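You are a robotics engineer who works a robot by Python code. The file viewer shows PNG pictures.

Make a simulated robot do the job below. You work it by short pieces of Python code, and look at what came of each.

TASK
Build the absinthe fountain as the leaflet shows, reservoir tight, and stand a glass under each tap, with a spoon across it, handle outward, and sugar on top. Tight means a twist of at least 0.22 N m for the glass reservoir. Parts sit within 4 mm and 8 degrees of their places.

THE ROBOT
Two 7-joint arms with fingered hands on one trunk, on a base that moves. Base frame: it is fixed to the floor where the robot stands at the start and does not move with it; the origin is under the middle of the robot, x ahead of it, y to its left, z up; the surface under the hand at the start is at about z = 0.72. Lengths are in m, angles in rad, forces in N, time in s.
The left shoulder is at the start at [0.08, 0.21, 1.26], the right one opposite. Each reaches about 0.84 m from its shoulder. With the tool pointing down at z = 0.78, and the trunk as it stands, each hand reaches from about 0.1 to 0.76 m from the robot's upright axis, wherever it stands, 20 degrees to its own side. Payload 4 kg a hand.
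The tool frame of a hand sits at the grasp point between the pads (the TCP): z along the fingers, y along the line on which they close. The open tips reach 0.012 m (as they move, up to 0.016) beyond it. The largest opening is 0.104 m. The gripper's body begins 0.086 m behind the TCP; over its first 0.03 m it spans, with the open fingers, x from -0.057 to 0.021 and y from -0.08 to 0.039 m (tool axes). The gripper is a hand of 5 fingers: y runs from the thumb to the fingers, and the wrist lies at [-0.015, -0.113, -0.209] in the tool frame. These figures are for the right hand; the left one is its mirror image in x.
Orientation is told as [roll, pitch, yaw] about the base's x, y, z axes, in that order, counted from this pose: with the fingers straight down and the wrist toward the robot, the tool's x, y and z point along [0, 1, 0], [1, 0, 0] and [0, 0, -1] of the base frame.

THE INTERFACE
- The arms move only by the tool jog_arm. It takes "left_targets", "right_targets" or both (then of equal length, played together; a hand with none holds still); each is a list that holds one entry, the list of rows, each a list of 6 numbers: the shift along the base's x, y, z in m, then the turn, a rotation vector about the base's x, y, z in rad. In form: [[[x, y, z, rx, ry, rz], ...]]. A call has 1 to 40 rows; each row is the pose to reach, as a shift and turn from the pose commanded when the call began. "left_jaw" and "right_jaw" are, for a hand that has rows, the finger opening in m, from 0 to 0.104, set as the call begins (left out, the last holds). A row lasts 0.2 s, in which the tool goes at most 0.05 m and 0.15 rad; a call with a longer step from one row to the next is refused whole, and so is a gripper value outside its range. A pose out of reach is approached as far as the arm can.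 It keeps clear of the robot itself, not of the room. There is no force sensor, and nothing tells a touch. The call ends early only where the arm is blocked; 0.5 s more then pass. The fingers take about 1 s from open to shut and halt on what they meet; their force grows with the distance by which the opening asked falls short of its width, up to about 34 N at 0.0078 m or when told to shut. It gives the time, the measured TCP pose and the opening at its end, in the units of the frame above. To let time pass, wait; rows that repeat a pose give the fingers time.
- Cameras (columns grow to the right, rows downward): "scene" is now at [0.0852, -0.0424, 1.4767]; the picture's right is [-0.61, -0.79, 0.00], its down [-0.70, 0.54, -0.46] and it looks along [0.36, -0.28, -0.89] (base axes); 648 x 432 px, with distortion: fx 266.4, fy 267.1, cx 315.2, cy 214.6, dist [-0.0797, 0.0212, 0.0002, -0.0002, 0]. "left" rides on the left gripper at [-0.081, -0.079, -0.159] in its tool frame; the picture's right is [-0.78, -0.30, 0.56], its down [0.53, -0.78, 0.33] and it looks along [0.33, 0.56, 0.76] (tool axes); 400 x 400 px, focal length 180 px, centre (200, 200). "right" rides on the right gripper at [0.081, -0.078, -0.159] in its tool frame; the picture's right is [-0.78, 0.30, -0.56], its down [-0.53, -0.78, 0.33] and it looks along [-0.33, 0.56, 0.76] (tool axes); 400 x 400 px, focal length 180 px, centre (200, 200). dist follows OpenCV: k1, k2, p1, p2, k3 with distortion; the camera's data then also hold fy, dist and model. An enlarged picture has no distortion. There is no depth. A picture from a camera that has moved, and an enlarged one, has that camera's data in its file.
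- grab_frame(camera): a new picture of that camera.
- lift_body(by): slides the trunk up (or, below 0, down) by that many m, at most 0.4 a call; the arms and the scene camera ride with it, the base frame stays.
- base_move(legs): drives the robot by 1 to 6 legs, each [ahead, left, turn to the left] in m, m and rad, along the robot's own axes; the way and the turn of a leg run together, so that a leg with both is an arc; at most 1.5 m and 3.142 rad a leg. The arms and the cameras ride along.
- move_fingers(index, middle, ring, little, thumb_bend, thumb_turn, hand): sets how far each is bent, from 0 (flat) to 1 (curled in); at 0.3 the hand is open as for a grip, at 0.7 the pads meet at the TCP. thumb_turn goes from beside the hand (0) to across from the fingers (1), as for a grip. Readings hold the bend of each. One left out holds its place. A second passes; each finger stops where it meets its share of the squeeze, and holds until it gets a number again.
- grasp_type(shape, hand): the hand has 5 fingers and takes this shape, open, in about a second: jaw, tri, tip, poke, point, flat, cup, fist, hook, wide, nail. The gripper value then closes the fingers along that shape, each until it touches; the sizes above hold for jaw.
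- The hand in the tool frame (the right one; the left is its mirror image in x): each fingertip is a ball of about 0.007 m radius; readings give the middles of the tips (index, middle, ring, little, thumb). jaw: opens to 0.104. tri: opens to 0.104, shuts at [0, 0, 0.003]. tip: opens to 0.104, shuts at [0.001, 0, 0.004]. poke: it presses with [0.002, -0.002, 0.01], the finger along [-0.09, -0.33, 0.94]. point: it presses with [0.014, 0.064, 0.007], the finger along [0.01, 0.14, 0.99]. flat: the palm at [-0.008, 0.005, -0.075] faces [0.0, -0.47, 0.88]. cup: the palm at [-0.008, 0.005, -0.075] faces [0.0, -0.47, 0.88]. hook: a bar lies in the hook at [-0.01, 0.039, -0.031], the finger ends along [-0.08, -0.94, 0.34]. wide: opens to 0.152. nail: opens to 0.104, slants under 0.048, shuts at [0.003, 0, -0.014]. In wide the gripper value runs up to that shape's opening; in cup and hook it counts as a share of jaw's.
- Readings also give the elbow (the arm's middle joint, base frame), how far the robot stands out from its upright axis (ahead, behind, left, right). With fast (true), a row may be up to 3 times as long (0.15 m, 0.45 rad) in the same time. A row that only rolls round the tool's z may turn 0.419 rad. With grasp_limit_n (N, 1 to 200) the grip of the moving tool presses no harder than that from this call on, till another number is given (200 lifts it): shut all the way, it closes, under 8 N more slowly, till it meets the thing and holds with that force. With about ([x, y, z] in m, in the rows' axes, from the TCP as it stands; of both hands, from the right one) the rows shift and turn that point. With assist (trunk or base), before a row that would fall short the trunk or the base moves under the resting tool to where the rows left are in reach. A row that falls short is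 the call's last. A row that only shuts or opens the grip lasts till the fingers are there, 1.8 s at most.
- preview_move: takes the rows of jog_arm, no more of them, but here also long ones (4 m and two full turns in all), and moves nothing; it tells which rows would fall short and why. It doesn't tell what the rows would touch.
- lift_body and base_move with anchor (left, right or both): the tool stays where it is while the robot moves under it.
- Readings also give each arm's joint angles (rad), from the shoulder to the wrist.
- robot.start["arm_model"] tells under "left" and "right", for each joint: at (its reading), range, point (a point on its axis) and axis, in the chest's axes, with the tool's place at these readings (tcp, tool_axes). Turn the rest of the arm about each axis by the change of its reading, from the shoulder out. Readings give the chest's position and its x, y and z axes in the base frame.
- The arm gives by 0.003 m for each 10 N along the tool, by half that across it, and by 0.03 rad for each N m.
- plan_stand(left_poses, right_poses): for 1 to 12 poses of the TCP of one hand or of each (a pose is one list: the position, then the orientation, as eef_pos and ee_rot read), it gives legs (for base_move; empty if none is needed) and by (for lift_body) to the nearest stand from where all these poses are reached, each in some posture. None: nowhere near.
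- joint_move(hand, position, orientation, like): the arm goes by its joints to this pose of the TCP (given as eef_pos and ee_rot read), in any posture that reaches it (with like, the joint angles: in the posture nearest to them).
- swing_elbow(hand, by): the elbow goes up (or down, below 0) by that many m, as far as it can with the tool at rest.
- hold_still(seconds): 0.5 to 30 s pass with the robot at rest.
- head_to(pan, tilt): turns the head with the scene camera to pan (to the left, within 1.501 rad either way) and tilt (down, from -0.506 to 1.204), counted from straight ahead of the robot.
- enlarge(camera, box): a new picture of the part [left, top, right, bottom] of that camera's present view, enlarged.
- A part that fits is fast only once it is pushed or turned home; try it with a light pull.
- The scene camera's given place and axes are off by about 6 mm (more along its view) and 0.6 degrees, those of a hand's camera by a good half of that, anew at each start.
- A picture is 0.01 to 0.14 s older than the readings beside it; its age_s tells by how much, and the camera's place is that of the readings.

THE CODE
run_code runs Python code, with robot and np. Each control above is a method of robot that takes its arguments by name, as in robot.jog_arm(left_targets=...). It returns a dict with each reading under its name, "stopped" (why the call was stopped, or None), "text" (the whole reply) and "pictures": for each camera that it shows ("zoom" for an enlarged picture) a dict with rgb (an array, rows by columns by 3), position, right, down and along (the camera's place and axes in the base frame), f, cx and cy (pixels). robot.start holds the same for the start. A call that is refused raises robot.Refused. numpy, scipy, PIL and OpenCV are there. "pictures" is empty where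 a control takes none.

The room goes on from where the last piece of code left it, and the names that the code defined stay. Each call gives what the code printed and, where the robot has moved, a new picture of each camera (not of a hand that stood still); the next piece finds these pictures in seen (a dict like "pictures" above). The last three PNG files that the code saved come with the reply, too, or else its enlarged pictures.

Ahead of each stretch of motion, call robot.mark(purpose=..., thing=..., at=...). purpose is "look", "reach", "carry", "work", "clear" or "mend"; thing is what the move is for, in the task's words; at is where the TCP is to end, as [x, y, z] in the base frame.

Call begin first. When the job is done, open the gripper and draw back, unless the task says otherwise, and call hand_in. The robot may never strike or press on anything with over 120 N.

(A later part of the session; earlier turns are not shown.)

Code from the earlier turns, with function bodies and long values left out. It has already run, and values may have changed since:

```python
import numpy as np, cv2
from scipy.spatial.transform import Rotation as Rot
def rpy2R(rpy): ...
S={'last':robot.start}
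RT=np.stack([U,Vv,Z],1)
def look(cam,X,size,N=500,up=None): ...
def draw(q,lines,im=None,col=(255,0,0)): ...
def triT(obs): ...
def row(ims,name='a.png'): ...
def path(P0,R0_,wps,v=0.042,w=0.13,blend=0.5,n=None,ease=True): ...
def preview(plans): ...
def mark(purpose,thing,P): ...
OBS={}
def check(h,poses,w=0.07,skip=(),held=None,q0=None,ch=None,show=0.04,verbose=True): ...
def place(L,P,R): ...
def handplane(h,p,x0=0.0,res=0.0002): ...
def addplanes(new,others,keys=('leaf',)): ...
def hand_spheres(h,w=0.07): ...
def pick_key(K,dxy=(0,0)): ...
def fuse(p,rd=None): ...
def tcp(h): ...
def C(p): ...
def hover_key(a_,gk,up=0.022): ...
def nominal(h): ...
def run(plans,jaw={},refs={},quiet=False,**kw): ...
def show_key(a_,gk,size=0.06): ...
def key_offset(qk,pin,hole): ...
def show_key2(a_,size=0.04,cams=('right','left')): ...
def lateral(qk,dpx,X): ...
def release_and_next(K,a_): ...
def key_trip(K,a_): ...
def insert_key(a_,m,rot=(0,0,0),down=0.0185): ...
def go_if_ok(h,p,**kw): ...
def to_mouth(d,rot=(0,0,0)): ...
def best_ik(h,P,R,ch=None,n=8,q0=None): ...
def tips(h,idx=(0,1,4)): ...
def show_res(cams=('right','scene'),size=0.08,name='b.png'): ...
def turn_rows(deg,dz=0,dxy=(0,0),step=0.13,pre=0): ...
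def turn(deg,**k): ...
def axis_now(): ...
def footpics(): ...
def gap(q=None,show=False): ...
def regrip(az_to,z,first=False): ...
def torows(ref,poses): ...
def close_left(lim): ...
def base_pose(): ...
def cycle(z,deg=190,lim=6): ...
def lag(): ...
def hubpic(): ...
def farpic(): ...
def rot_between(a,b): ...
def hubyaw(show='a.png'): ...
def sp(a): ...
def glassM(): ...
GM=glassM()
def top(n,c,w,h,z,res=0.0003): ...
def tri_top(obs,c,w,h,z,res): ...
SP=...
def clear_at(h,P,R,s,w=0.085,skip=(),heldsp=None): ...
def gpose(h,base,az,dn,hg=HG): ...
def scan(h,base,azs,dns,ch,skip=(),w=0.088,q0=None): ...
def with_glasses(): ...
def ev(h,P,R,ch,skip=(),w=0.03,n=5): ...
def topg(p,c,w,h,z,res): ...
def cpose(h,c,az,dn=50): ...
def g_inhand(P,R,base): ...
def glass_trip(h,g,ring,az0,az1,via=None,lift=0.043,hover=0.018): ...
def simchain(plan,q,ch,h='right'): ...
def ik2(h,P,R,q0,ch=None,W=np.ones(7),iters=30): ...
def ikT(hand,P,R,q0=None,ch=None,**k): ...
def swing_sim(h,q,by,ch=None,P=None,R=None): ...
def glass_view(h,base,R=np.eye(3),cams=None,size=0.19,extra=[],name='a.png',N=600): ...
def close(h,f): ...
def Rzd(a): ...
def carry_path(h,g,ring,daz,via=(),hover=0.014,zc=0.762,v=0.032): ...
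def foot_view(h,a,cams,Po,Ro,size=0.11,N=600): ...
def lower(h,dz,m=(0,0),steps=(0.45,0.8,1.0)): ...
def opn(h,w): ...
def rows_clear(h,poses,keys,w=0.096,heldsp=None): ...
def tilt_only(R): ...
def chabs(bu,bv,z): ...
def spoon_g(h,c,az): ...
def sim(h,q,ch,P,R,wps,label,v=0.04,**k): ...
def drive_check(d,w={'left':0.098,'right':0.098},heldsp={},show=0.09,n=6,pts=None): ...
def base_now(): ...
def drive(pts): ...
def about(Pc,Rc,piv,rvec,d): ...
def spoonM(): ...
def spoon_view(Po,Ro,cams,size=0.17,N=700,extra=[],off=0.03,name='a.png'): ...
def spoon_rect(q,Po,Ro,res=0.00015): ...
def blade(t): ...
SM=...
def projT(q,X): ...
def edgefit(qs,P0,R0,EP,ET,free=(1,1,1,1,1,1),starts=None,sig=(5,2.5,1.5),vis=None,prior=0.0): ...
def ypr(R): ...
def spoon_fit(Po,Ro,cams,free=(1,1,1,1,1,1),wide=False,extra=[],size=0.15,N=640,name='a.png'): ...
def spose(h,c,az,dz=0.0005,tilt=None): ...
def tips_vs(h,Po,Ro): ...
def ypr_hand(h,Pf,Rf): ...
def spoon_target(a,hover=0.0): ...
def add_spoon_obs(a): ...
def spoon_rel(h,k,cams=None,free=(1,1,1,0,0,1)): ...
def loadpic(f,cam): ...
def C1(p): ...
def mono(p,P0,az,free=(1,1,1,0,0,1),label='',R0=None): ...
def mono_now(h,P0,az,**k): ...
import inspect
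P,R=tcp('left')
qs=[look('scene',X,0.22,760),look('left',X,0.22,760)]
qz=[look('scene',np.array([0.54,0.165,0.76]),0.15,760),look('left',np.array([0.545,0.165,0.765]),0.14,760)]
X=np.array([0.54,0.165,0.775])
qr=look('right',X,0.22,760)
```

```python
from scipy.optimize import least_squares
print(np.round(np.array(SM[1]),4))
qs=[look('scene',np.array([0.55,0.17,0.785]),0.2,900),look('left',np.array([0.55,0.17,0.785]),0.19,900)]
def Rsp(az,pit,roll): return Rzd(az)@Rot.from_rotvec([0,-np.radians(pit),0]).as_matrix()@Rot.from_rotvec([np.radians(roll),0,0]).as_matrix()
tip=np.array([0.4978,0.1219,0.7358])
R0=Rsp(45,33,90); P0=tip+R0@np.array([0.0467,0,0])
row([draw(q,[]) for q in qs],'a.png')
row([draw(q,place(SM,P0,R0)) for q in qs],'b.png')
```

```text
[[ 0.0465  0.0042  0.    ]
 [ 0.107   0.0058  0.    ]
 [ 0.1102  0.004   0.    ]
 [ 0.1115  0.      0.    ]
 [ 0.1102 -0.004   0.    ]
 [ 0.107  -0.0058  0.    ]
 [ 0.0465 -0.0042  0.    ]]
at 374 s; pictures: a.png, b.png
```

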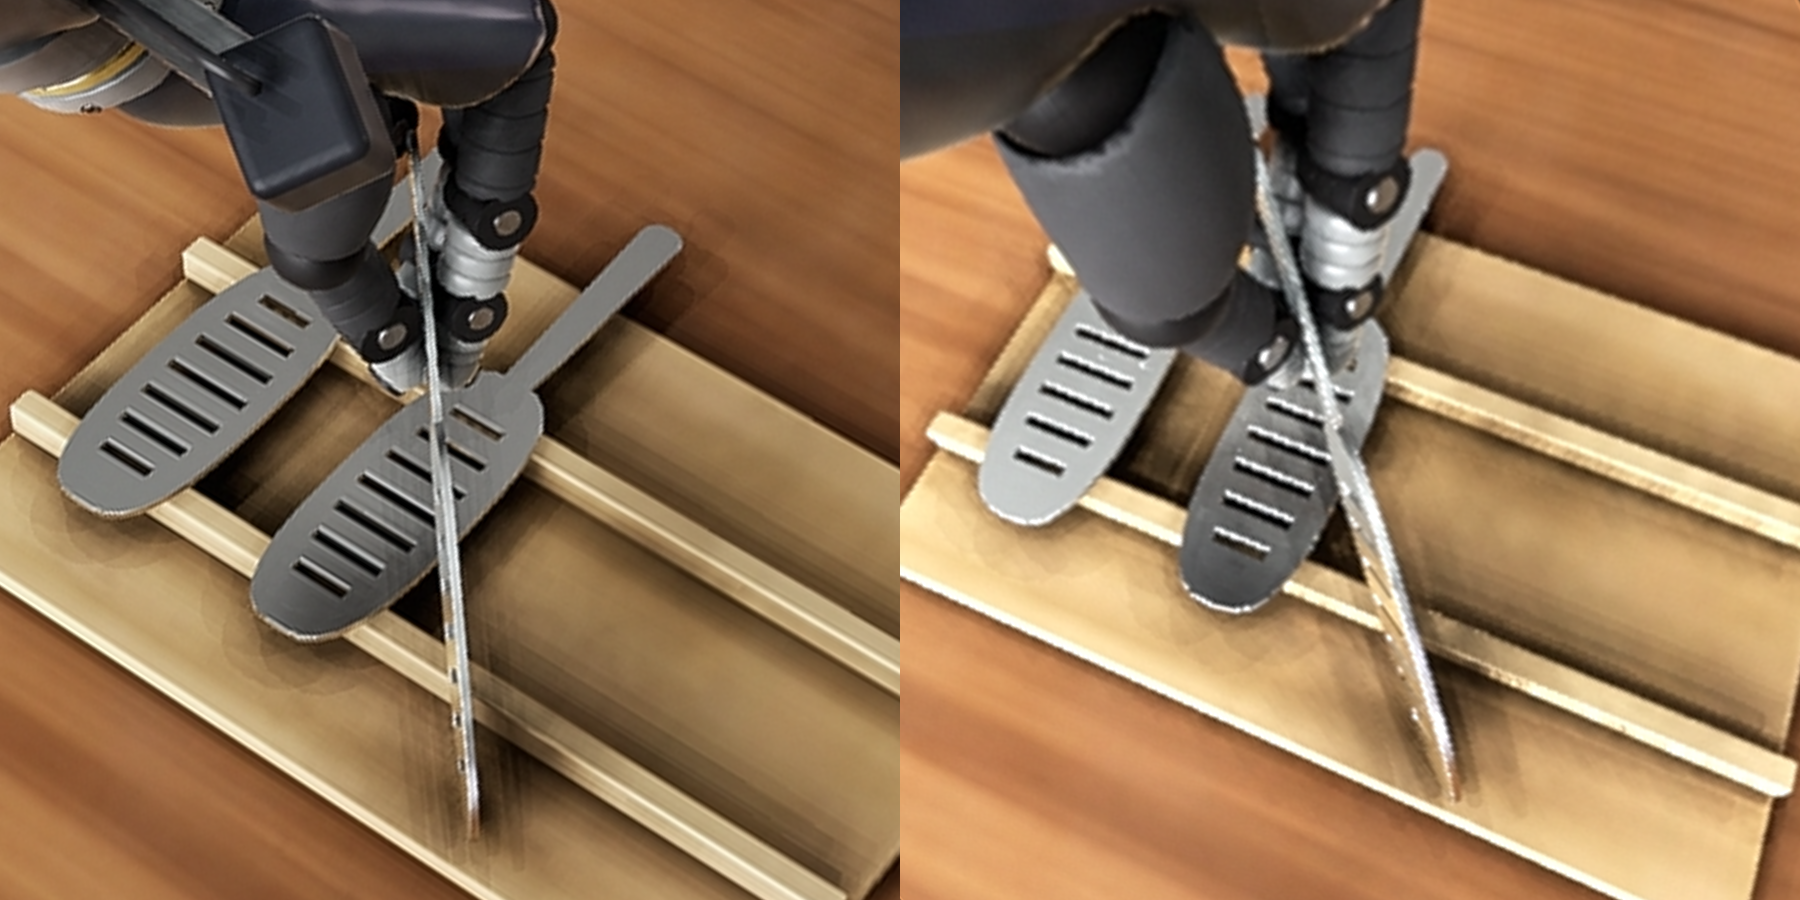

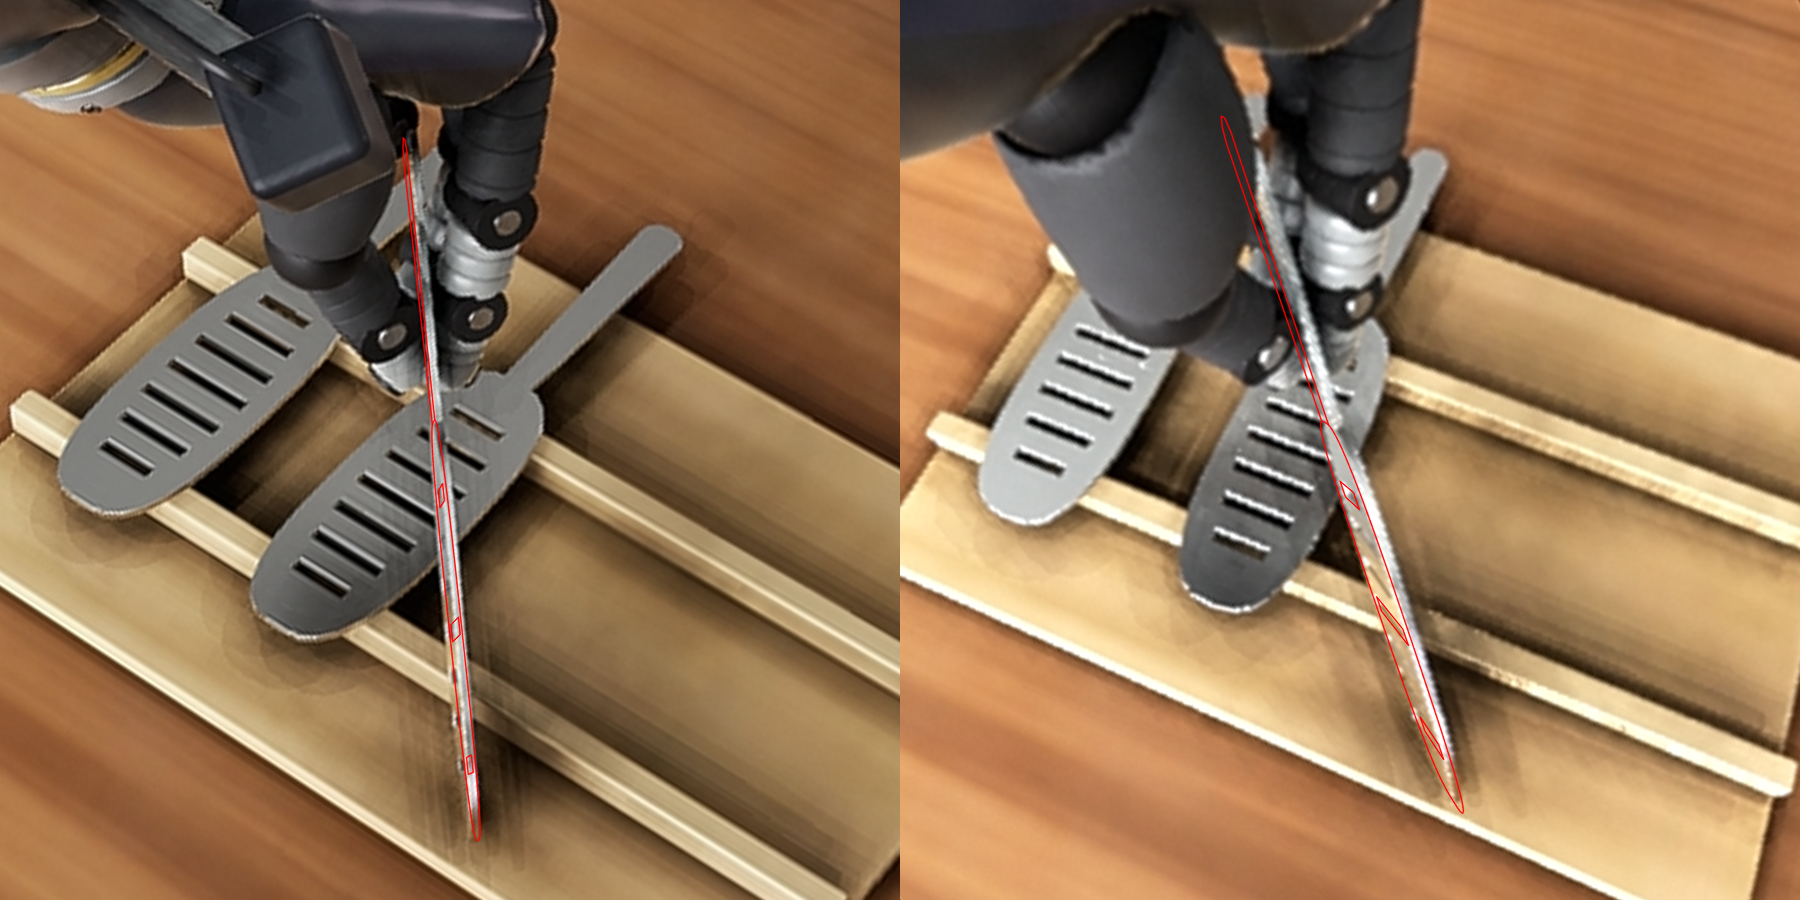

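```python
g=globals()
names=[k for k in g if not k.startswith('_') and not callable(g[k]) and not inspect.ismodule(g[k])]
print(len(names)); print(names[-140:])
print(S.keys())
```

```text
371
['HM', 'OFF', 'A0', 'A1', 'GP', 'qd', 'qe', 'Pt', 'LB', 'FP', 'l', 'fa', 'fb', 'sb', 'HUB2', 'Rh_', 'FQ', 'LIDM', 'qa2', 'qb2', 'obs', 'gL', 'pC', 'sp_', 'qc0', 'GM', 'GQ', 'ims1', 'ims2', 'SP', 'SG', 'o', 'sz', 'Rl_', 'im', 'lf_s1_scene', 'lf_s0_scene', 'lf_s4_right', 'lf_s4_scene', 'Xf', 'cam', 'c_', 'RING', 'HG', 'OBS0', 'DG', 'du', 'dv', 'sk', 'DN', 'GSP', 'RL', 'PR', 'RR', 'RLw', 'PLw', 'Pg3', 'Rg3', 'Pp3', 'sR', 'plan', 'dS', 'qL', 'qR', 'cases', 'wc', 'q0', 'pp', 'q1', 'RB', 'W', 'by', 'gG', 'pc', 'pn', 'qsn', 'ok', 'GPOS', 'tgt', 'ql_', 'qr_', 'gs_', 'gl_', 'gr_', 'Pn', 'Rn', 'Pm', 'Rm', 'SSP', 'A', 'Bs', 'b0', 'dA', 'O', 'gg', 'Ps', 'Rs', 'gs', 'dB', 'chB', 'Pw', 'Xi', 'x', 'q2', 'foot', 'ring', 'piv', 'SM', 'gS', 'im2', 'I', 'SLOT', 'tt', 'bb', 'ss', 'bo', 'EP', 'ET', 'y', 'dx', 'Xc', 'TILT', 'tg', 'qq_', 'Xr', 'Xb', 'g2', 'ZR', 'Pa', 'Ra', 'hs', 'cl', 'Xa', 'SPOS', 'fs', 'zs', 'lab', 'pF', 'qz', 'tip']
dict_keys(['last'])
at 374 s; pictures: none, as the robot has not moved
```

```python
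import dis, types
def globs(c):
    s=set(i.argval for i in dis.get_instructions(c) if i.opname in('LOAD_GLOBAL','LOAD_NAME'))
    for k in c.co_consts:
        if isinstance(k,types.CodeType): s|=globs(k)
    return s
used={}
for k_,v_ in list(globals().items()):
    if isinstance(v_,types.FunctionType) and v_.__globals__ is globals():
        for n_ in globs(v_.__code__):
            if n_ in globals() and not callable(globals()[n_]) and not inspect.ismodule(globals()[n_]): used.setdefault(n_,[]).append(k_)
for n_,l_ in used.items(): print(n_,l_[:8])
```

```text
robot ['zoom', 'mosaic', 'look', 'tcp', 'run', 'preview', 'mark', '_run']
R0 ['rpy2R', 'R2rpy']
AM ['fk_chest', 'ik', 'ikT', 'best_ik', 'ik2', 'ikT_old', 'swing_sim']
S ['upd', 'chest', 'pose', 'qof', 'mosaic', 'hand_spheres', 'tips', 'f_']
V ['snap', 'C', 'bundle', 'feats', 'match_free', 'extra', 'addfree']
Ww ['mkleaf']
res ['mkleaf', 'mkmarble']
Hh ['mkleaf']
U ['mkmarble', 'top', 'ringfit']
Vv ['mkmarble', 'top', 'ringfit']
PER ['C']
MOUNT ['C', 'bundle', 'C1']
RT ['C', 'T', 'B', 'tcp_from', 'fuse', 'ikT_old', 'C1']
BL ['bundle']
ex ['bundle']
TL ['bundle']
CAMS ['bundle']
ey ['bundle']
Z ['bundle', 'view', 'look', 'Rside']
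RB ['ikT', 'ik2', 'swing_sim']
SAMP ['add_sample', 'nominal']
MX ['nominal']
CMD ['run', 'pick_key', '_run', 'release_and_next', 'to_mouth', 'insert_key', 'turn_rows', 'turn']
OBS ['check', 'release_and_next', 'clear_at', 'with_glasses', 'simchain', 'rows_clear', 'drive_check', 'add_spoon_obs']
FE ['feats']
sift ['feats']
PTS ['extra']
FM ['extra', 'addfree']
MT ['addplanes']
PL ['addplanes']
Rk0 ['pick_key', 'hover_key', 'release_and_next', 'key_trip']
SO ['hover_key', 'show_key', 'show_key2', 'release_and_next', 'key_trip', 'insert_key']
KEYM ['show_key']
PINM ['show_key']
gk ['key_trip']
hk ['key_trip']
rng ['best_ik']
CT ['show_res', 'footpics', 'gap', 'regrip', 'hubpic', 'hubyaw']
OFF ['turn_rows', 'axis_now']
F ['base_pose']
GP ['cycle']
GL ['with_glasses', 'simchain']
RING ['with_glasses', 'simchain', 'foot_view', 'spoon_target', 'add_spoon_obs']
TILT ['spose']
DG ['spose']
HG ['glass_trip']
DN ['glass_trip']
GSP ['simchain']
GM ['glass_view', 'foot_view']
TH ['base_now']
SM ['spoon_view', 'spoon_fit']
ET ['spoon_fit', 'mono']
EP ['spoon_fit', 'mono']
ZR ['spoon_target']
GPOS ['spoon_target']
SP ['spoon_rel']
at 374 s; pictures: none, as the robot has not moved
```

```python
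R0=np.array([[0,1,0],[1,0,0],[0,0,-1.]])
print(rpy2R(S['last']['left_ee_rot']).round(3)); print((RT.T if False else RT).round(3)); print(tcp('left')[1].round(3))
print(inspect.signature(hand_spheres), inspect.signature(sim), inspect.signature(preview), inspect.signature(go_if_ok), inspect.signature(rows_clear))
# silhouette fit: model both faces
OUT=np.vstack([np.array(SM[0]),np.array([a_+(b_-a_)*s_ for a_,b_ in zip(SM[1][:-1],SM[1][1:]) for s_ in np.linspace(0,1,30)])])
def sil(q,Ps_,Rs_):
    A_=np.vstack([Ps_+(OUT+[0,0,z_])@Rs_.T for z_ in (0,-0.0025)]); return projT(q,A_)
def lr(uv,y):
    m=np.abs(uv[:,1]-y)<7
    return (uv[m,0].min(),uv[m,0].max()) if m.any() else (0,0)
qq=[look('scene',np.array([0.55,0.17,0.785]),0.2,900),look('left',np.array([0.55,0.17,0.785]),0.19,900)]
from PIL import Image
a_=np.array(draw(qq[0],[]))[:, 350:550]; b_=np.array(draw(qq[1],[]))[:,300:620]
Image.fromarray(np.hstack([a_,b_])).resize((1040,1800),Image.LANCZOS).save('a.png')
```

```text
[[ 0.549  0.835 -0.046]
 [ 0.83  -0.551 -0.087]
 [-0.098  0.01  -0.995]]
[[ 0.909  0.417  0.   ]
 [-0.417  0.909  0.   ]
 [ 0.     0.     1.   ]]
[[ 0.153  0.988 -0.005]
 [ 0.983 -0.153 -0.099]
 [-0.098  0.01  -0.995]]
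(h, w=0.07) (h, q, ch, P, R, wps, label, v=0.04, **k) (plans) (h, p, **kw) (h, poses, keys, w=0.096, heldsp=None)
at 374 s; pictures: a.png
```

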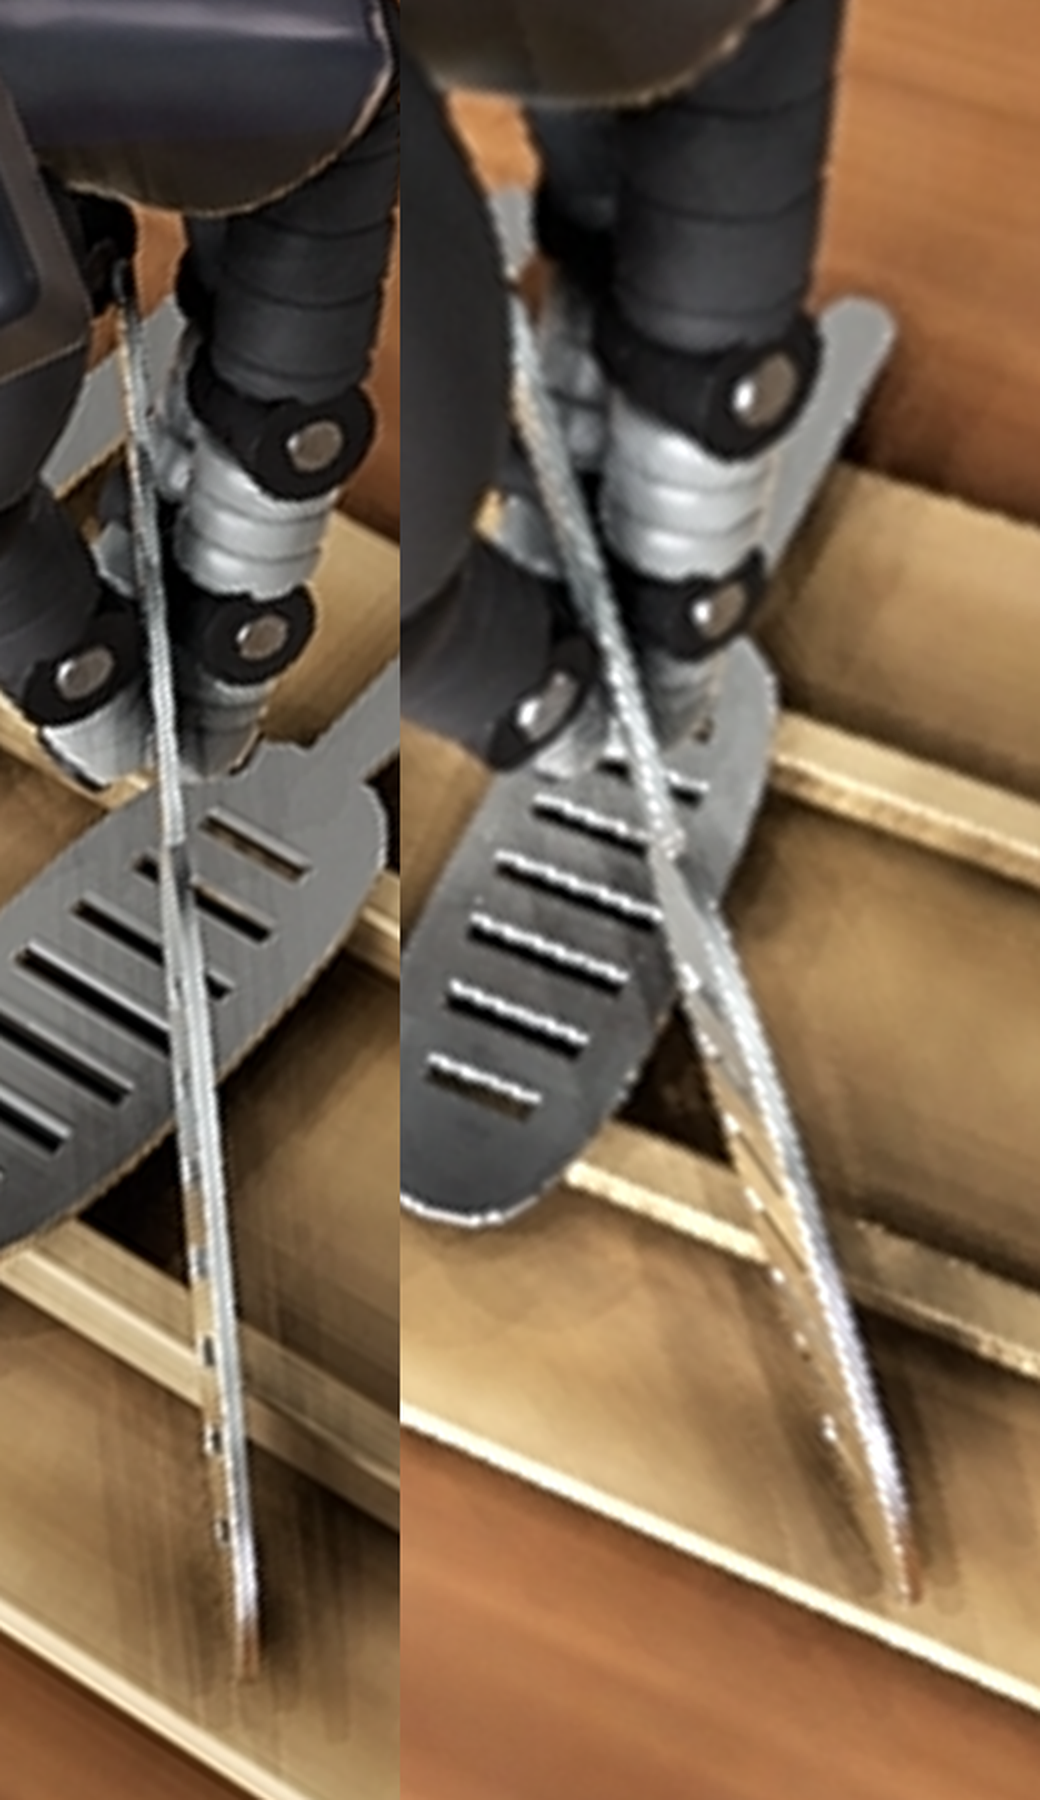

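```python
Pc_,Rc_=tcp('left')
Rs0=Rsp(43.5,33,90); tip_=np.array([0.4985,0.1215,0.7340]); Ps0=tip_+Rs0@np.array([0.0467,0,0])
print('normal (model z)',Rs0[:,2].round(2),'lowest',(Ps0+OUT@Rs0.T)[:,2].min().round(4))
gP=Rc_.T@(Ps0-Pc_); gR=Rc_.T@Rs0
print('pinch pt in spoon axes',(Rs0.T@(Pc_+Rc_@np.array([-0.005,-0.002,0.003])-Ps0)).round(4))
def lowest_on_rack(Ps_,Rs_):
    A_=Ps_+OUT@Rs_.T; fl=np.where((np.abs(A_[:,0]-0.529)<0.004)|(np.abs(A_[:,0]-0.594)<0.004),0.7335,0.725)
    return (A_[:,2]-fl).min()
def laid(az,pit,roll,u,v,gap=0.0):
    Rs_=Rsp(az,pit,roll); Ps_=np.array([u,v,0.8]); Ps_[2]-=lowest_on_rack(Ps_,Rs_)-gap
    Rh=Rs_@gR.T; return Ps_-Rh@gP,Rh,Ps_,Rs_
print([ (np.round(s_[0],3),round(s_[1],3)) if isinstance(s_,tuple) else np.round(s_,3) for s_ in hand_spheres('left',0.0)][:60])
for az in (0,15):
  for pit in (0,10,18):
    for roll in (115,65):
        Ph,Rh,Ps_,Rs_=laid(az,pit,roll,0.556,0.115)
        p=path(Pc_,Rc_,[(Ph,Rh)],v=0.015,w=0.08)
        print(az,pit,roll,'TCP',Ph.round(3),'toolz',Rh[:,2].round(2),'n',Rs_[:,2].round(2))
        check('left',p,w=0.0,skip=('spoons',),show=0.01)
```

```text
normal (model z) [ 0.69 -0.73  0.  ] lowest 0.7268
pinch pt in spoon axes [ 0.0619 -0.0067 -0.0025]
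[array([-0.009,  0.007,  0.003,  0.008]), array([-0.009,  0.015, -0.01 ,  0.009]), array([-0.009,  0.024, -0.034,  0.01 ]), array([-0.009,  0.026, -0.055,  0.01 ]), array([0.009, 0.007, 0.003, 0.008]), array([ 0.009,  0.015, -0.01 ,  0.009]), array([ 0.009,  0.024, -0.034,  0.01 ]), array([ 0.009,  0.026, -0.055,  0.01 ]), array([ 0.025, -0.006, -0.058,  0.008]), array([ 0.025, -0.002, -0.045,  0.009]), array([ 0.025,  0.018, -0.036,  0.01 ]), array([ 0.025,  0.025, -0.055,  0.01 ]), array([ 0.037, -0.006, -0.058,  0.008]), array([ 0.037, -0.002, -0.045,  0.009]), array([ 0.037,  0.018, -0.036,  0.01 ]), array([ 0.037,  0.025, -0.055,  0.01 ]), array([-0.   , -0.007,  0.003,  0.009]), array([-0.   , -0.012, -0.016,  0.01 ]), array([-0.   , -0.026, -0.045,  0.013]), array([-0.   , -0.03 , -0.072,  0.018]), array([-0.   ,  0.014, -0.09 ,  0.024]), array([-0.   , -0.02 , -0.115,  0.024]), array([-0.   , -0.05 , -0.135,  0.024]), array([ 0.035,  0.014, -0.09 ,  0.024]), array([ 0.035, -0.02 , -0.115,  0.024]), array([ 0.035, -0.05 , -0.135,  0.024]), array([ 0.015, -0.083, -0.169,  0.05 ]), array([ 0.015, -0.113, -0.209,  0.055]), array([-0.085, -0.085, -0.168,  0.032]), array([-0.05, -0.1 , -0.19,  0.02])]
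0 0 115 TCP [0.624 0.122 0.744] toolz [-0.6   0.27 -0.75] n [ 0.   -0.91 -0.42]
left 14 rows; ik err 0.000 max dq 0.18 marg 0.20 | end q=[ 0.09  1.15  0.15  0.23 -0.03 -1.56 -0.8 ] ep=0.000 er=0.00 marg=0.20 elbow=[0.4  0.1  1.01] wrist=[0.7  0.14 0.97]
   near: ['table/hand 7mm r13 s4']
0 0 65 TCP [0.624 0.116 0.74 ] toolz [-0.6  -0.4  -0.69] n [ 0.   -0.91  0.42]
left 17 rows; ik err 0.035 max dq 0.23 marg 0.08 | end q=[ 0.34  1.1   0.64  0.12  0.19 -1.7  -1.24] ep=0.035 er=0.13 marg=0.08 elbow=[0.39 0.16 1.  ] wrist=[0.64 0.28 0.9 ]
   near: ['table/hand 4mm r16 s4']
0 10 115 TCP [0.624 0.122 0.76 ] toolz [-0.46  0.27 -0.84] n [ 0.07 -0.91 -0.42]
left 13 rows; ik err 0.000 max dq 0.11 marg 0.33 | end q=[ 0.05  0.92  0.16  0.74  0.   -1.66 -0.83] ep=0.000 er=0.00 marg=0.34 elbow=[0.37 0.09 0.95] wrist=[0.66 0.14 0.99]
   near: []
0 10 65 TCP [0.624 0.116 0.757] toolz [-0.47 -0.4  -0.79] n [-0.07 -0.91  0.42]
left 16 rows; ik err 0.017 max dq 0.28 marg 0.03 | end q=[ 0.37  1.13  0.44  0.06  0.42 -1.67 -1.36] ep=0.017 er=0.07 marg=0.03 elbow=[0.39 0.17 1.01] wrist=[0.65 0.29 0.91]
   near: []
0 18 115 TCP [0.622 0.122 0.773] toolz [-0.34  0.27 -0.9 ] n [ 0.13 -0.91 -0.4 ]
left 12 rows; ik err 0.000 max dq 0.08 marg 0.34 | end q=[ 0.03  0.8   0.17  1.    0.03 -1.67 -0.85] ep=0.000 er=0.00 marg=0.34 elbow=[0.34 0.09 0.93] wrist=[0.62 0.14 1.01]
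   near: []
0 18 65 TCP [0.623 0.116 0.77 ] toolz [-0.36 -0.4  -0.84] n [-0.13 -0.91  0.4 ]
left 16 rows; ik err 0.004 max dq 0.22 marg 0.03 | end q=[ 0.39  1.15  0.37  0.07  0.52 -1.67 -1.46] ep=0.004 er=0.01 marg=0.03 elbow=[0.39 0.18 1.01] wrist=[0.65 0.3  0.92]
   near: []
15 0 115 TCP [0.62  0.139 0.744] toolz [-0.65  0.11 -0.75] n [ 0.23 -0.88 -0.42]
left 12 rows; ik err 0.000 max dq 0.18 marg 0.30 | end q=[ 0.13  1.09  0.22  0.34 -0.05 -1.59 -0.62] ep=0.000 er=0.00 marg=0.30 elbow=[0.4  0.11 0.99] wrist=[0.69 0.18 0.97]
   near: ['table/hand 8mm r11 s4']
15 0 65 TCP [0.621 0.133 0.74 ] toolz [-0.48 -0.54 -0.69] n [ 0.23 -0.88  0.42]
left 14 rows; ik err 0.017 max dq 0.26 marg 0.07 | end q=[ 0.43  1.07  0.53  0.11  0.38 -1.61 -1.14] ep=0.017 er=0.06 marg=0.07 elbow=[0.38 0.18 0.99] wrist=[0.62 0.32 0.89]
   near: ['table/hand 4mm r13 s4']
15 10 115 TCP [0.62  0.139 0.76 ] toolz [-0.52  0.15 -0.84] n [ 0.31 -0.86 -0.42]
left 11 rows; ik err 0.000 max dq 0.12 marg 0.34 | end q=[ 0.08  0.89  0.22  0.79 -0.04 -1.66 -0.64] ep=0.000 er=0.00 marg=0.35 elbow=[0.36 0.1  0.95] wrist=[0.65 0.17 0.99]
   near: []
15 10 65 TCP [0.622 0.133 0.757] toolz [-0.35 -0.51 -0.79] n [ 0.16 -0.89  0.42]
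left 13 rows; ik err 0.000 max dq 0.22 marg 0.07 | end q=[ 0.44  1.09  0.43  0.11  0.51 -1.6  -1.25] ep=0.000 er=0.00 marg=0.07 elbow=[0.38 0.19 0.99] wrist=[0.62 0.33 0.9 ]
   near: []
15 18 115 TCP [0.618 0.139 0.773] toolz [-0.4   0.18 -0.9 ] n [ 0.36 -0.84 -0.4 ]
left 9 rows; ik err 0.000 max dq 0.10 marg 0.35 | end q=[ 0.04  0.78  0.23  1.04 -0.04 -1.66 -0.65] ep=0.000 er=0.00 marg=0.35 elbow=[0.34 0.09 0.92] wrist=[0.62 0.16 1.01]
   near: []
15 18 65 TCP [0.621 0.133 0.77 ] toolz [-0.24 -0.48 -0.84] n [ 0.11 -0.91  0.4 ]
left 13 rows; ik err 0.000 max dq 0.14 marg 0.28 | end q=[ 0.35  0.91  0.44  0.52  0.58 -1.71 -1.25] ep=0.000 er=0.00 marg=0.29 elbow=[0.36 0.15 0.95] wrist=[0.6  0.32 0.92]
   near: []
at 374 s; pictures: none, as the robot has not moved
```

```python
print({k_:(v_ if k_ in('spoons','rack') else None) for k_,v_ in OBS.items() if k_ in('spoons','rack','table')}); print(SP)
def lay_rows(n=16,end=(0,6,120,0.557,0.112),gap=0.0012):
    st=np.array([43.5,33,90,Ps0[0],Ps0[1]]); en=np.array(end,float); out=[]
    for i in range(1,n+1):
        s=i/n; s=s*s*(3-2*s)*0.6+0.4*s
        sp=np.clip((s-0.1)/0.9,0,1); sa=min(1,s*1.15)
        x_=st+(en-st)*np.array([sa,sp,sp,sp,sa])
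        Ph,Rh,Ps_,Rs_=laid(*x_,gap=0.0018+(gap-0.0018)*s); out.append((Ph,Rh))
    # smooth heights
    z_=np.array([Pc_[2]]+[o_[0][2] for o_ in out])
    return out
pl=lay_rows()
HS=np.array(hand_spheres('left',0.0))
for Ph,Rh in pl:
    A_=Ph+HS[:,:3]@Rh.T
    s2=SP['s2'] if 's2' in SP else None
    pts=np.array([0.5626,0.1952,0.736])+OUT
    d2=(np.linalg.norm(A_[:,None]-pts[None],axis=2)-HS[:,3:4]).min()
    print(Ph.round(4),'low %.4f'%(A_[:,2]-HS[:,3]).min(),'to s2 %.3f'%d2)
check('left',pl,w=0.0,skip=('spoons',),show=0.02); print(preview({'left':pl}))
```

```text
{'table': None, 'spoons': ('box', array([0.585, 0.165, 0.729]), (0.19, 0.245, 0.019), array([[1., 0., 0.],
       [0., 1., 0.],
       [0., 0., 1.]])), 'rack': ('box', array([ 0.436, -0.685,  0.729]), (0.212, 0.036, 0.018), array([[1., 0., 0.],
       [0., 1., 0.],
       [0., 0., 1.]]))}
{'s1': (array([0.5624, 0.255 , 0.736 ]), 0.1), 's2': (array([0.5626, 0.1952, 0.736 ]), 0.2), 's3': (array([0.5628, 0.1351, 0.736 ]), 0.3), 's4': (array([0.569 , 0.0574, 0.7357]), 14.7)}
[0.5695 0.191  0.7901] low 0.7780 to s2 0.044
[0.5712 0.1874 0.7901] low 0.7780 to s2 0.043
[0.5744 0.1834 0.7887] low 0.7767 to s2 0.041
[0.5793 0.1788 0.7859] low 0.7736 to s2 0.038
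[0.5845 0.1734 0.7843] low 0.7716 to s2 0.036
[0.5899 0.1674 0.7823] low 0.7692 to s2 0.034
[0.5954 0.1608 0.7799] low 0.7664 to s2 0.033
[0.6007 0.1538 0.7766] low 0.7628 to s2 0.034
[0.6056 0.1465 0.7737] low 0.7595 to s2 0.038
[0.6101 0.1392 0.7706] low 0.7561 to s2 0.042
[0.6141 0.132  0.7674] low 0.7527 to s2 0.046
[0.6175 0.1252 0.7642] low 0.7493 to s2 0.051
[0.6203 0.119  0.7611] low 0.7461 to s2 0.055
[0.6223 0.1192 0.7584] low 0.7432 to s2 0.055
[0.6238 0.1193 0.7562] low 0.7409 to s2 0.055
[0.6249 0.1194 0.7546] low 0.7393 to s2 0.055
left 16 rows; ik err 0.000 max dq 0.09 marg 0.31 | end q=[ 0.03  0.99  0.11  0.59 -0.05 -1.64 -0.76] ep=0.000 er=0.00 marg=0.37 elbow=[0.38 0.09 0.97] wrist=[0.68 0.12 0.99]
   near: ['table/hand 19mm r15 s4']
16 rows: every row is in reach
left fingertips at the last pose, as now bent (base frame): [[0.61, -0.155, 0.753], [0.625, -0.147, 0.75], [0.659, -0.17, 0.807], [0.671, -0.167, 0.811], [0.615, -0.148, 0.756]]
None
at 374 s; pictures: scene
```

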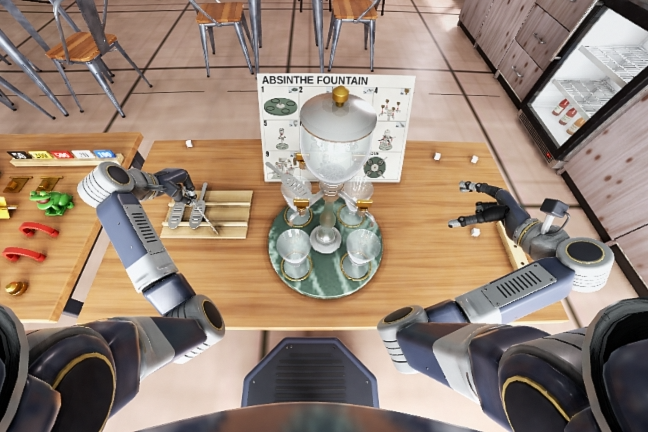

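```python
mark('mend','spoon',pl[-1][0])
r=run({'left':pl})
Ph,Rh=tcp('left'); Pe=Ph+Rh@gP; Re=Rh@gR
qq=[look(c,Pe+Re@np.array([0.025,0,0]),0.19,760) for c in ('scene','left')]
row([draw(q,[]) for q in qq],'a.png'); row([draw(q,place(SM,Pe,Re)) for q in qq],'b.png'); print(np.array(r['left_fingertips']))
```

```text
t 377.7 left [0.6237 0.1197 0.7557] w 0.0 err mm [-1.2  0.3  1. ] deg [-0.1  0.1 -0.3] q [ 0.04  0.97  0.1   0.62 -0.04 -1.66 -0.76]
[[-0.0078 -0.0003  0.003 ]
 [ 0.0091  0.0003  0.0035]
 [ 0.0244 -0.0054 -0.0626]
 [ 0.0362 -0.0057 -0.0693]
 [-0.0002 -0.0059  0.0038]]
at 378 s; pictures: scene, left, a.png, b.png
```

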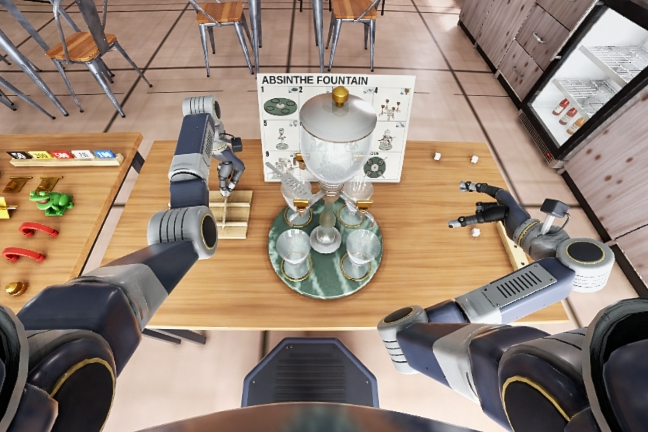

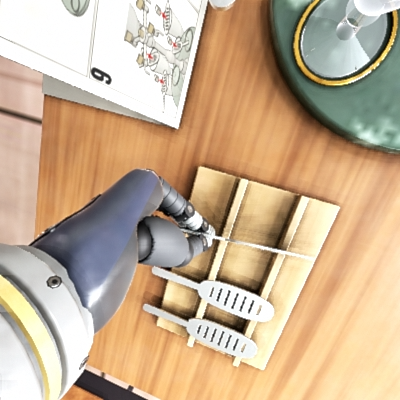

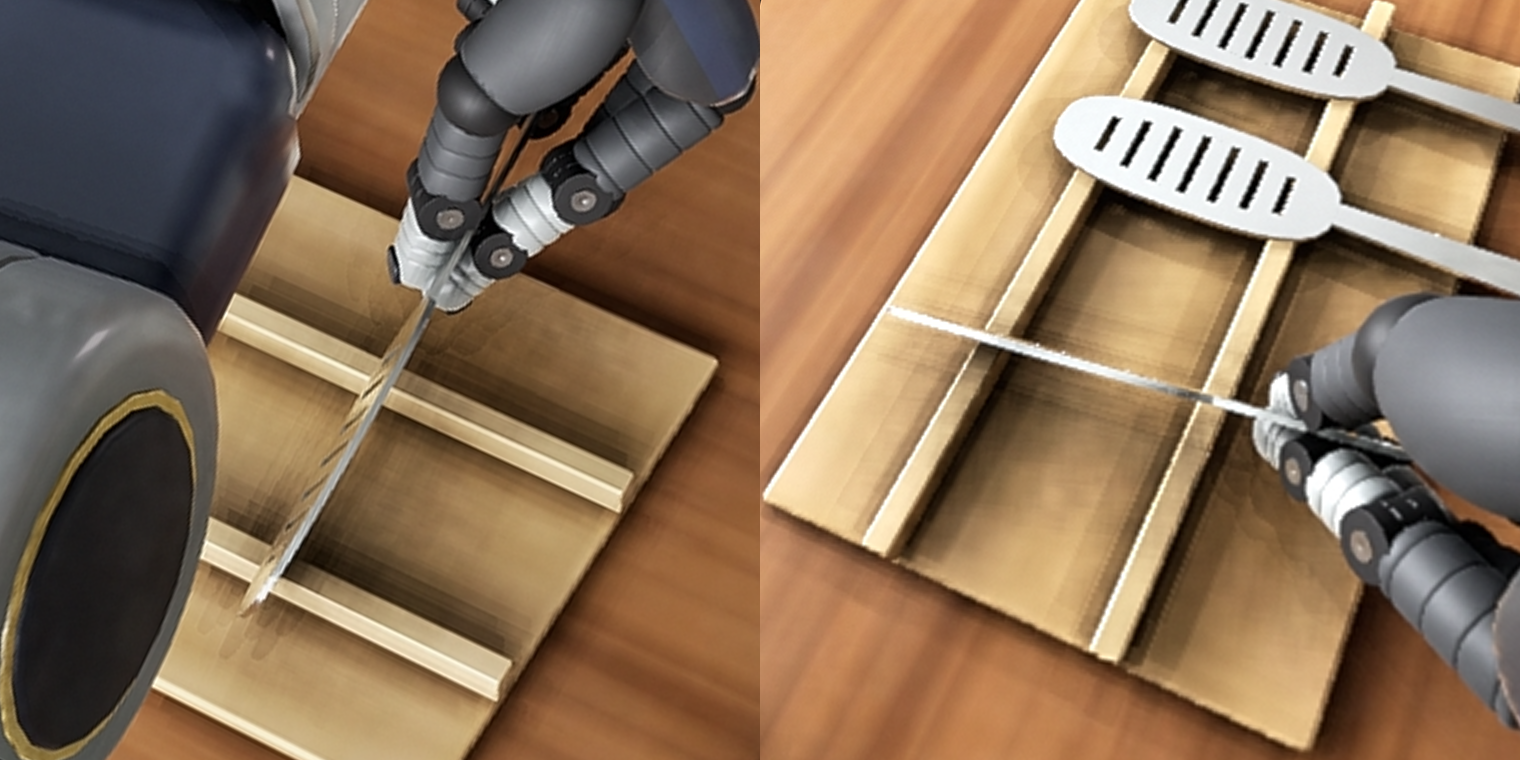

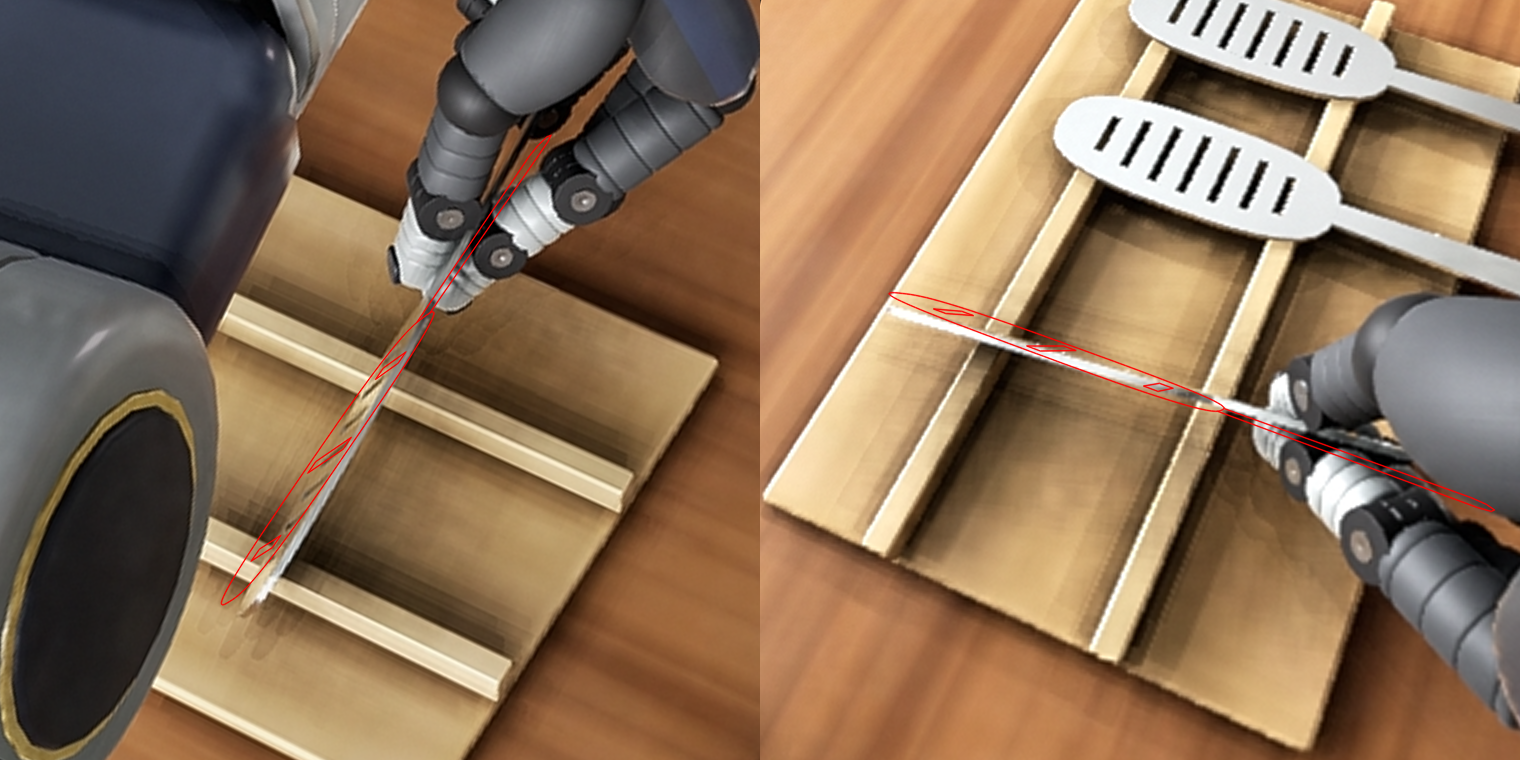

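```python
print(tcp('left')[1].round(2))
r=opn('left',0.028)
Xs=np.array([0.585,0.108,0.74])
qq=[look(c,Xs,0.19,760) for c in ('scene','left')]
row([draw(q,[]) for q in qq],'a.png'); Ph,Rh=tcp('left'); print((Ph+np.array(r['left_fingertips'])@Rh.T).round(4))
```

```text
[[ 0.62  0.58 -0.52]
 [ 0.78 -0.53  0.34]
 [-0.08 -0.62 -0.78]]
t 379.4 left [0.6239 0.1195 0.7559] w 0.0291 err mm [-1.   0.1  1.3] deg [-0.2  0.1 -0.3] q [ 0.04  0.97  0.1   0.62 -0.04 -1.66 -0.76]
[[0.6285 0.1032 0.7408]
 [0.639  0.1162 0.7386]
 [0.664  0.1233 0.8009]
 [0.6738 0.1309 0.8062]
 [0.6104 0.1323 0.7673]]
at 379 s; pictures: scene, left, a.png
```

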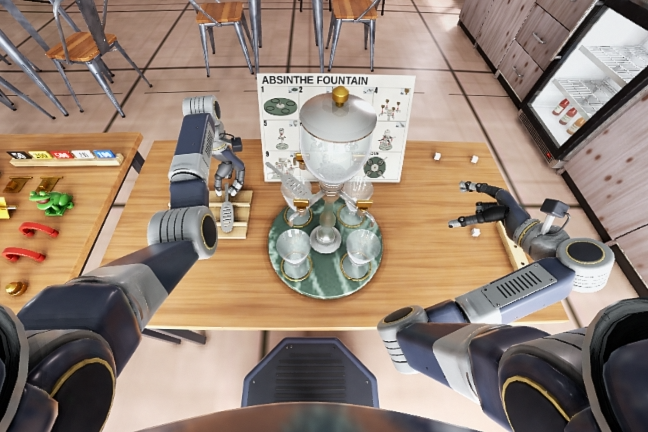

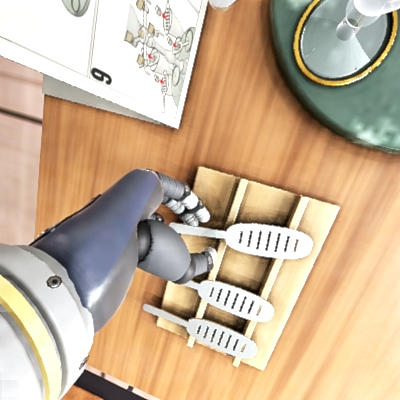

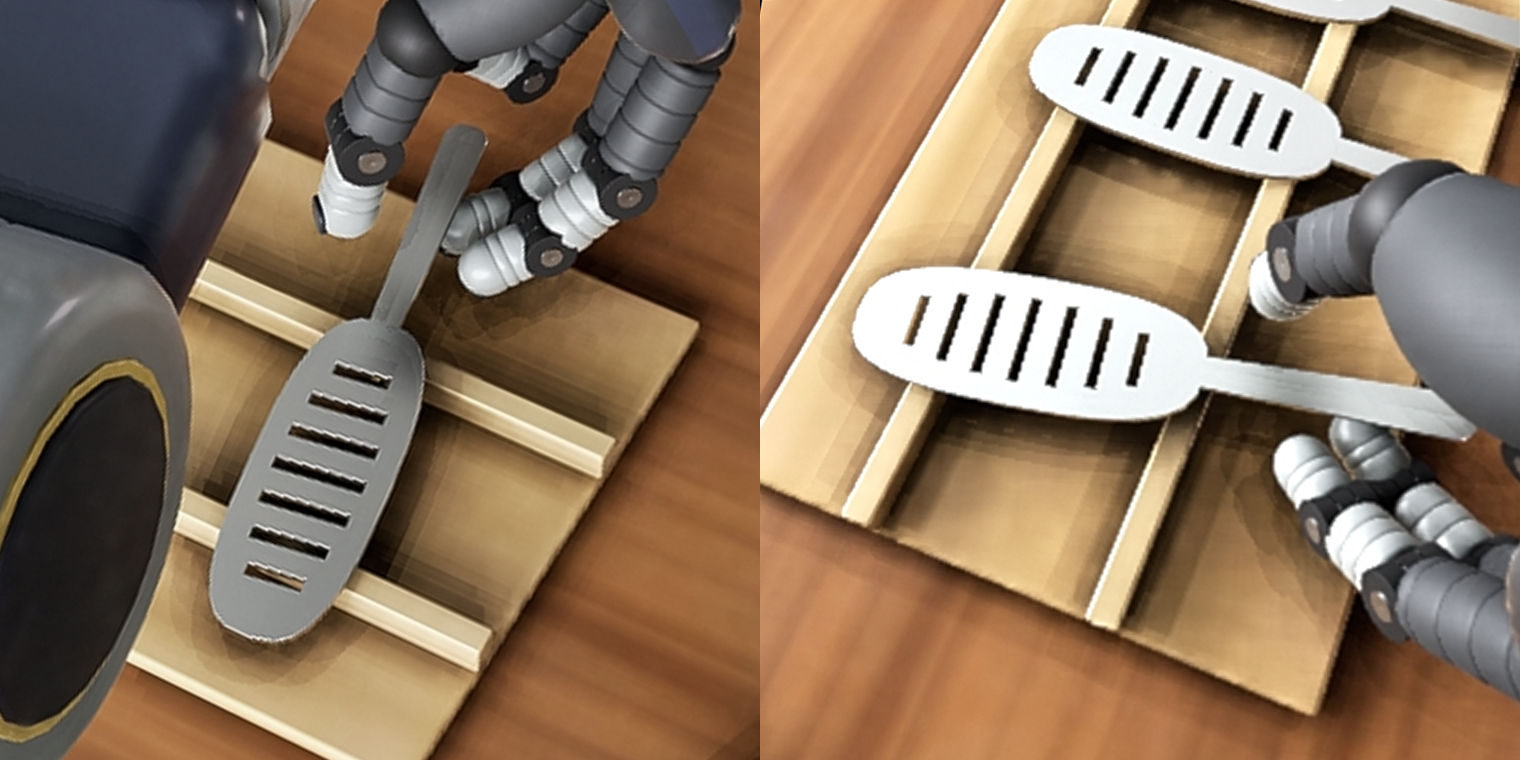

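```python
Pq,Rq,qq=spoon_fit(np.array([0.557,0.118,0.742]),Rsp(5,6,0),('scene','left'),wide=True,size=0.17,N=760)
for L_ in GM: 
    L_=np.array(L_); print(L_.shape, np.hypot(L_[:,0],L_[:,1]).max().round(4), L_[:,2].min().round(4), L_[:,2].max().round(4))
for k_,v_ in OBS.items():
    if k_[:3] in('arm','spo','key','res','G45','G13','hub','lid') : print(k_,[np.round(x_,4).tolist() if not isinstance(x_,str) else x_ for x_ in v_][:4])
```

```text
edgefit score 0.91 dP mm [ -4.  -10.6  -3.5]
spoon [0.553  0.1074 0.7385] yaw,handle-up,roll [ 8.9  6.  -0.8]
(49, 3) 0.0367 0.127 0.127
(49, 3) 0.032 0.001 0.001
(49, 3) 0.025 0.067 0.067
spoons ['box', [0.585, 0.165, 0.729], [0.19, 0.245, 0.019], [[1.0, 0.0, 0.0], [0.0, 1.0, 0.0], [0.0, 0.0, 1.0]]]
hub ['cyl', [0.4846, -0.1655, 0.9386], 0.024, 0.94]
arm45 ['cap', [0.4846, -0.1655, 0.966], [0.5588, -0.0913, 0.966], 0.009]
spout45 ['cap', [0.5588, -0.0913, 0.966], [0.5588, -0.0913, 0.945], 0.004]
arm135 ['cap', [0.4846, -0.1655, 0.966], [0.4103, -0.0913, 0.966], 0.009]
spout135 ['cap', [0.4103, -0.0913, 0.966], [0.4103, -0.0913, 0.945], 0.004]
arm225 ['cap', [0.4846, -0.1655, 0.966], [0.4103, -0.2398, 0.966], 0.009]
spout225 ['cap', [0.4103, -0.2398, 0.966], [0.4103, -0.2398, 0.945], 0.004]
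arm315 ['cap', [0.4846, -0.1655, 0.966], [0.5588, -0.2398, 0.966], 0.009]
spout315 ['cap', [0.5588, -0.2398, 0.966], [0.5588, -0.2398, 0.945], 0.004]
key45 ['box', [0.5394, -0.1101, 0.9835], [0.008, 0.026, 0.022], [[1.0, 0.0, 0.0], [0.0, 1.0, 0.0], [0.0, 0.0, 1.0]]]
key135 ['box', [0.4291, -0.1107, 0.9835], [0.008, 0.026, 0.022], [[1.0, 0.0, 0.0], [0.0, 1.0, 0.0], [0.0, 0.0, 1.0]]]
key315 ['box', [0.54, -0.2204, 0.9835], [0.008, 0.026, 0.022], [[1.0, 0.0, 0.0], [0.0, 1.0, 0.0], [0.0, 0.0, 1.0]]]
key225 ['box', [0.43, -0.2201, 0.983], [0.008, 0.026, 0.022], [[1.0, 0.0, 0.0], [0.0, 1.0, 0.0], [0.0, 0.0, 1.0]]]
res ['cyl', [0.4846, -0.1655], 0.056, 1.03]
res2 ['cyl', [0.4846, -0.1655, 0.9386], 0.035, 0.975]
lidtop ['cyl', [0.4846, -0.1655], 0.015, 1.13]
G135 ['cyl', [0.4103, -0.0913], 0.037, 0.737]
G45 ['cyl', [0.5587, -0.0907], 0.037, 0.737]
at 379 s; pictures: a.png
```

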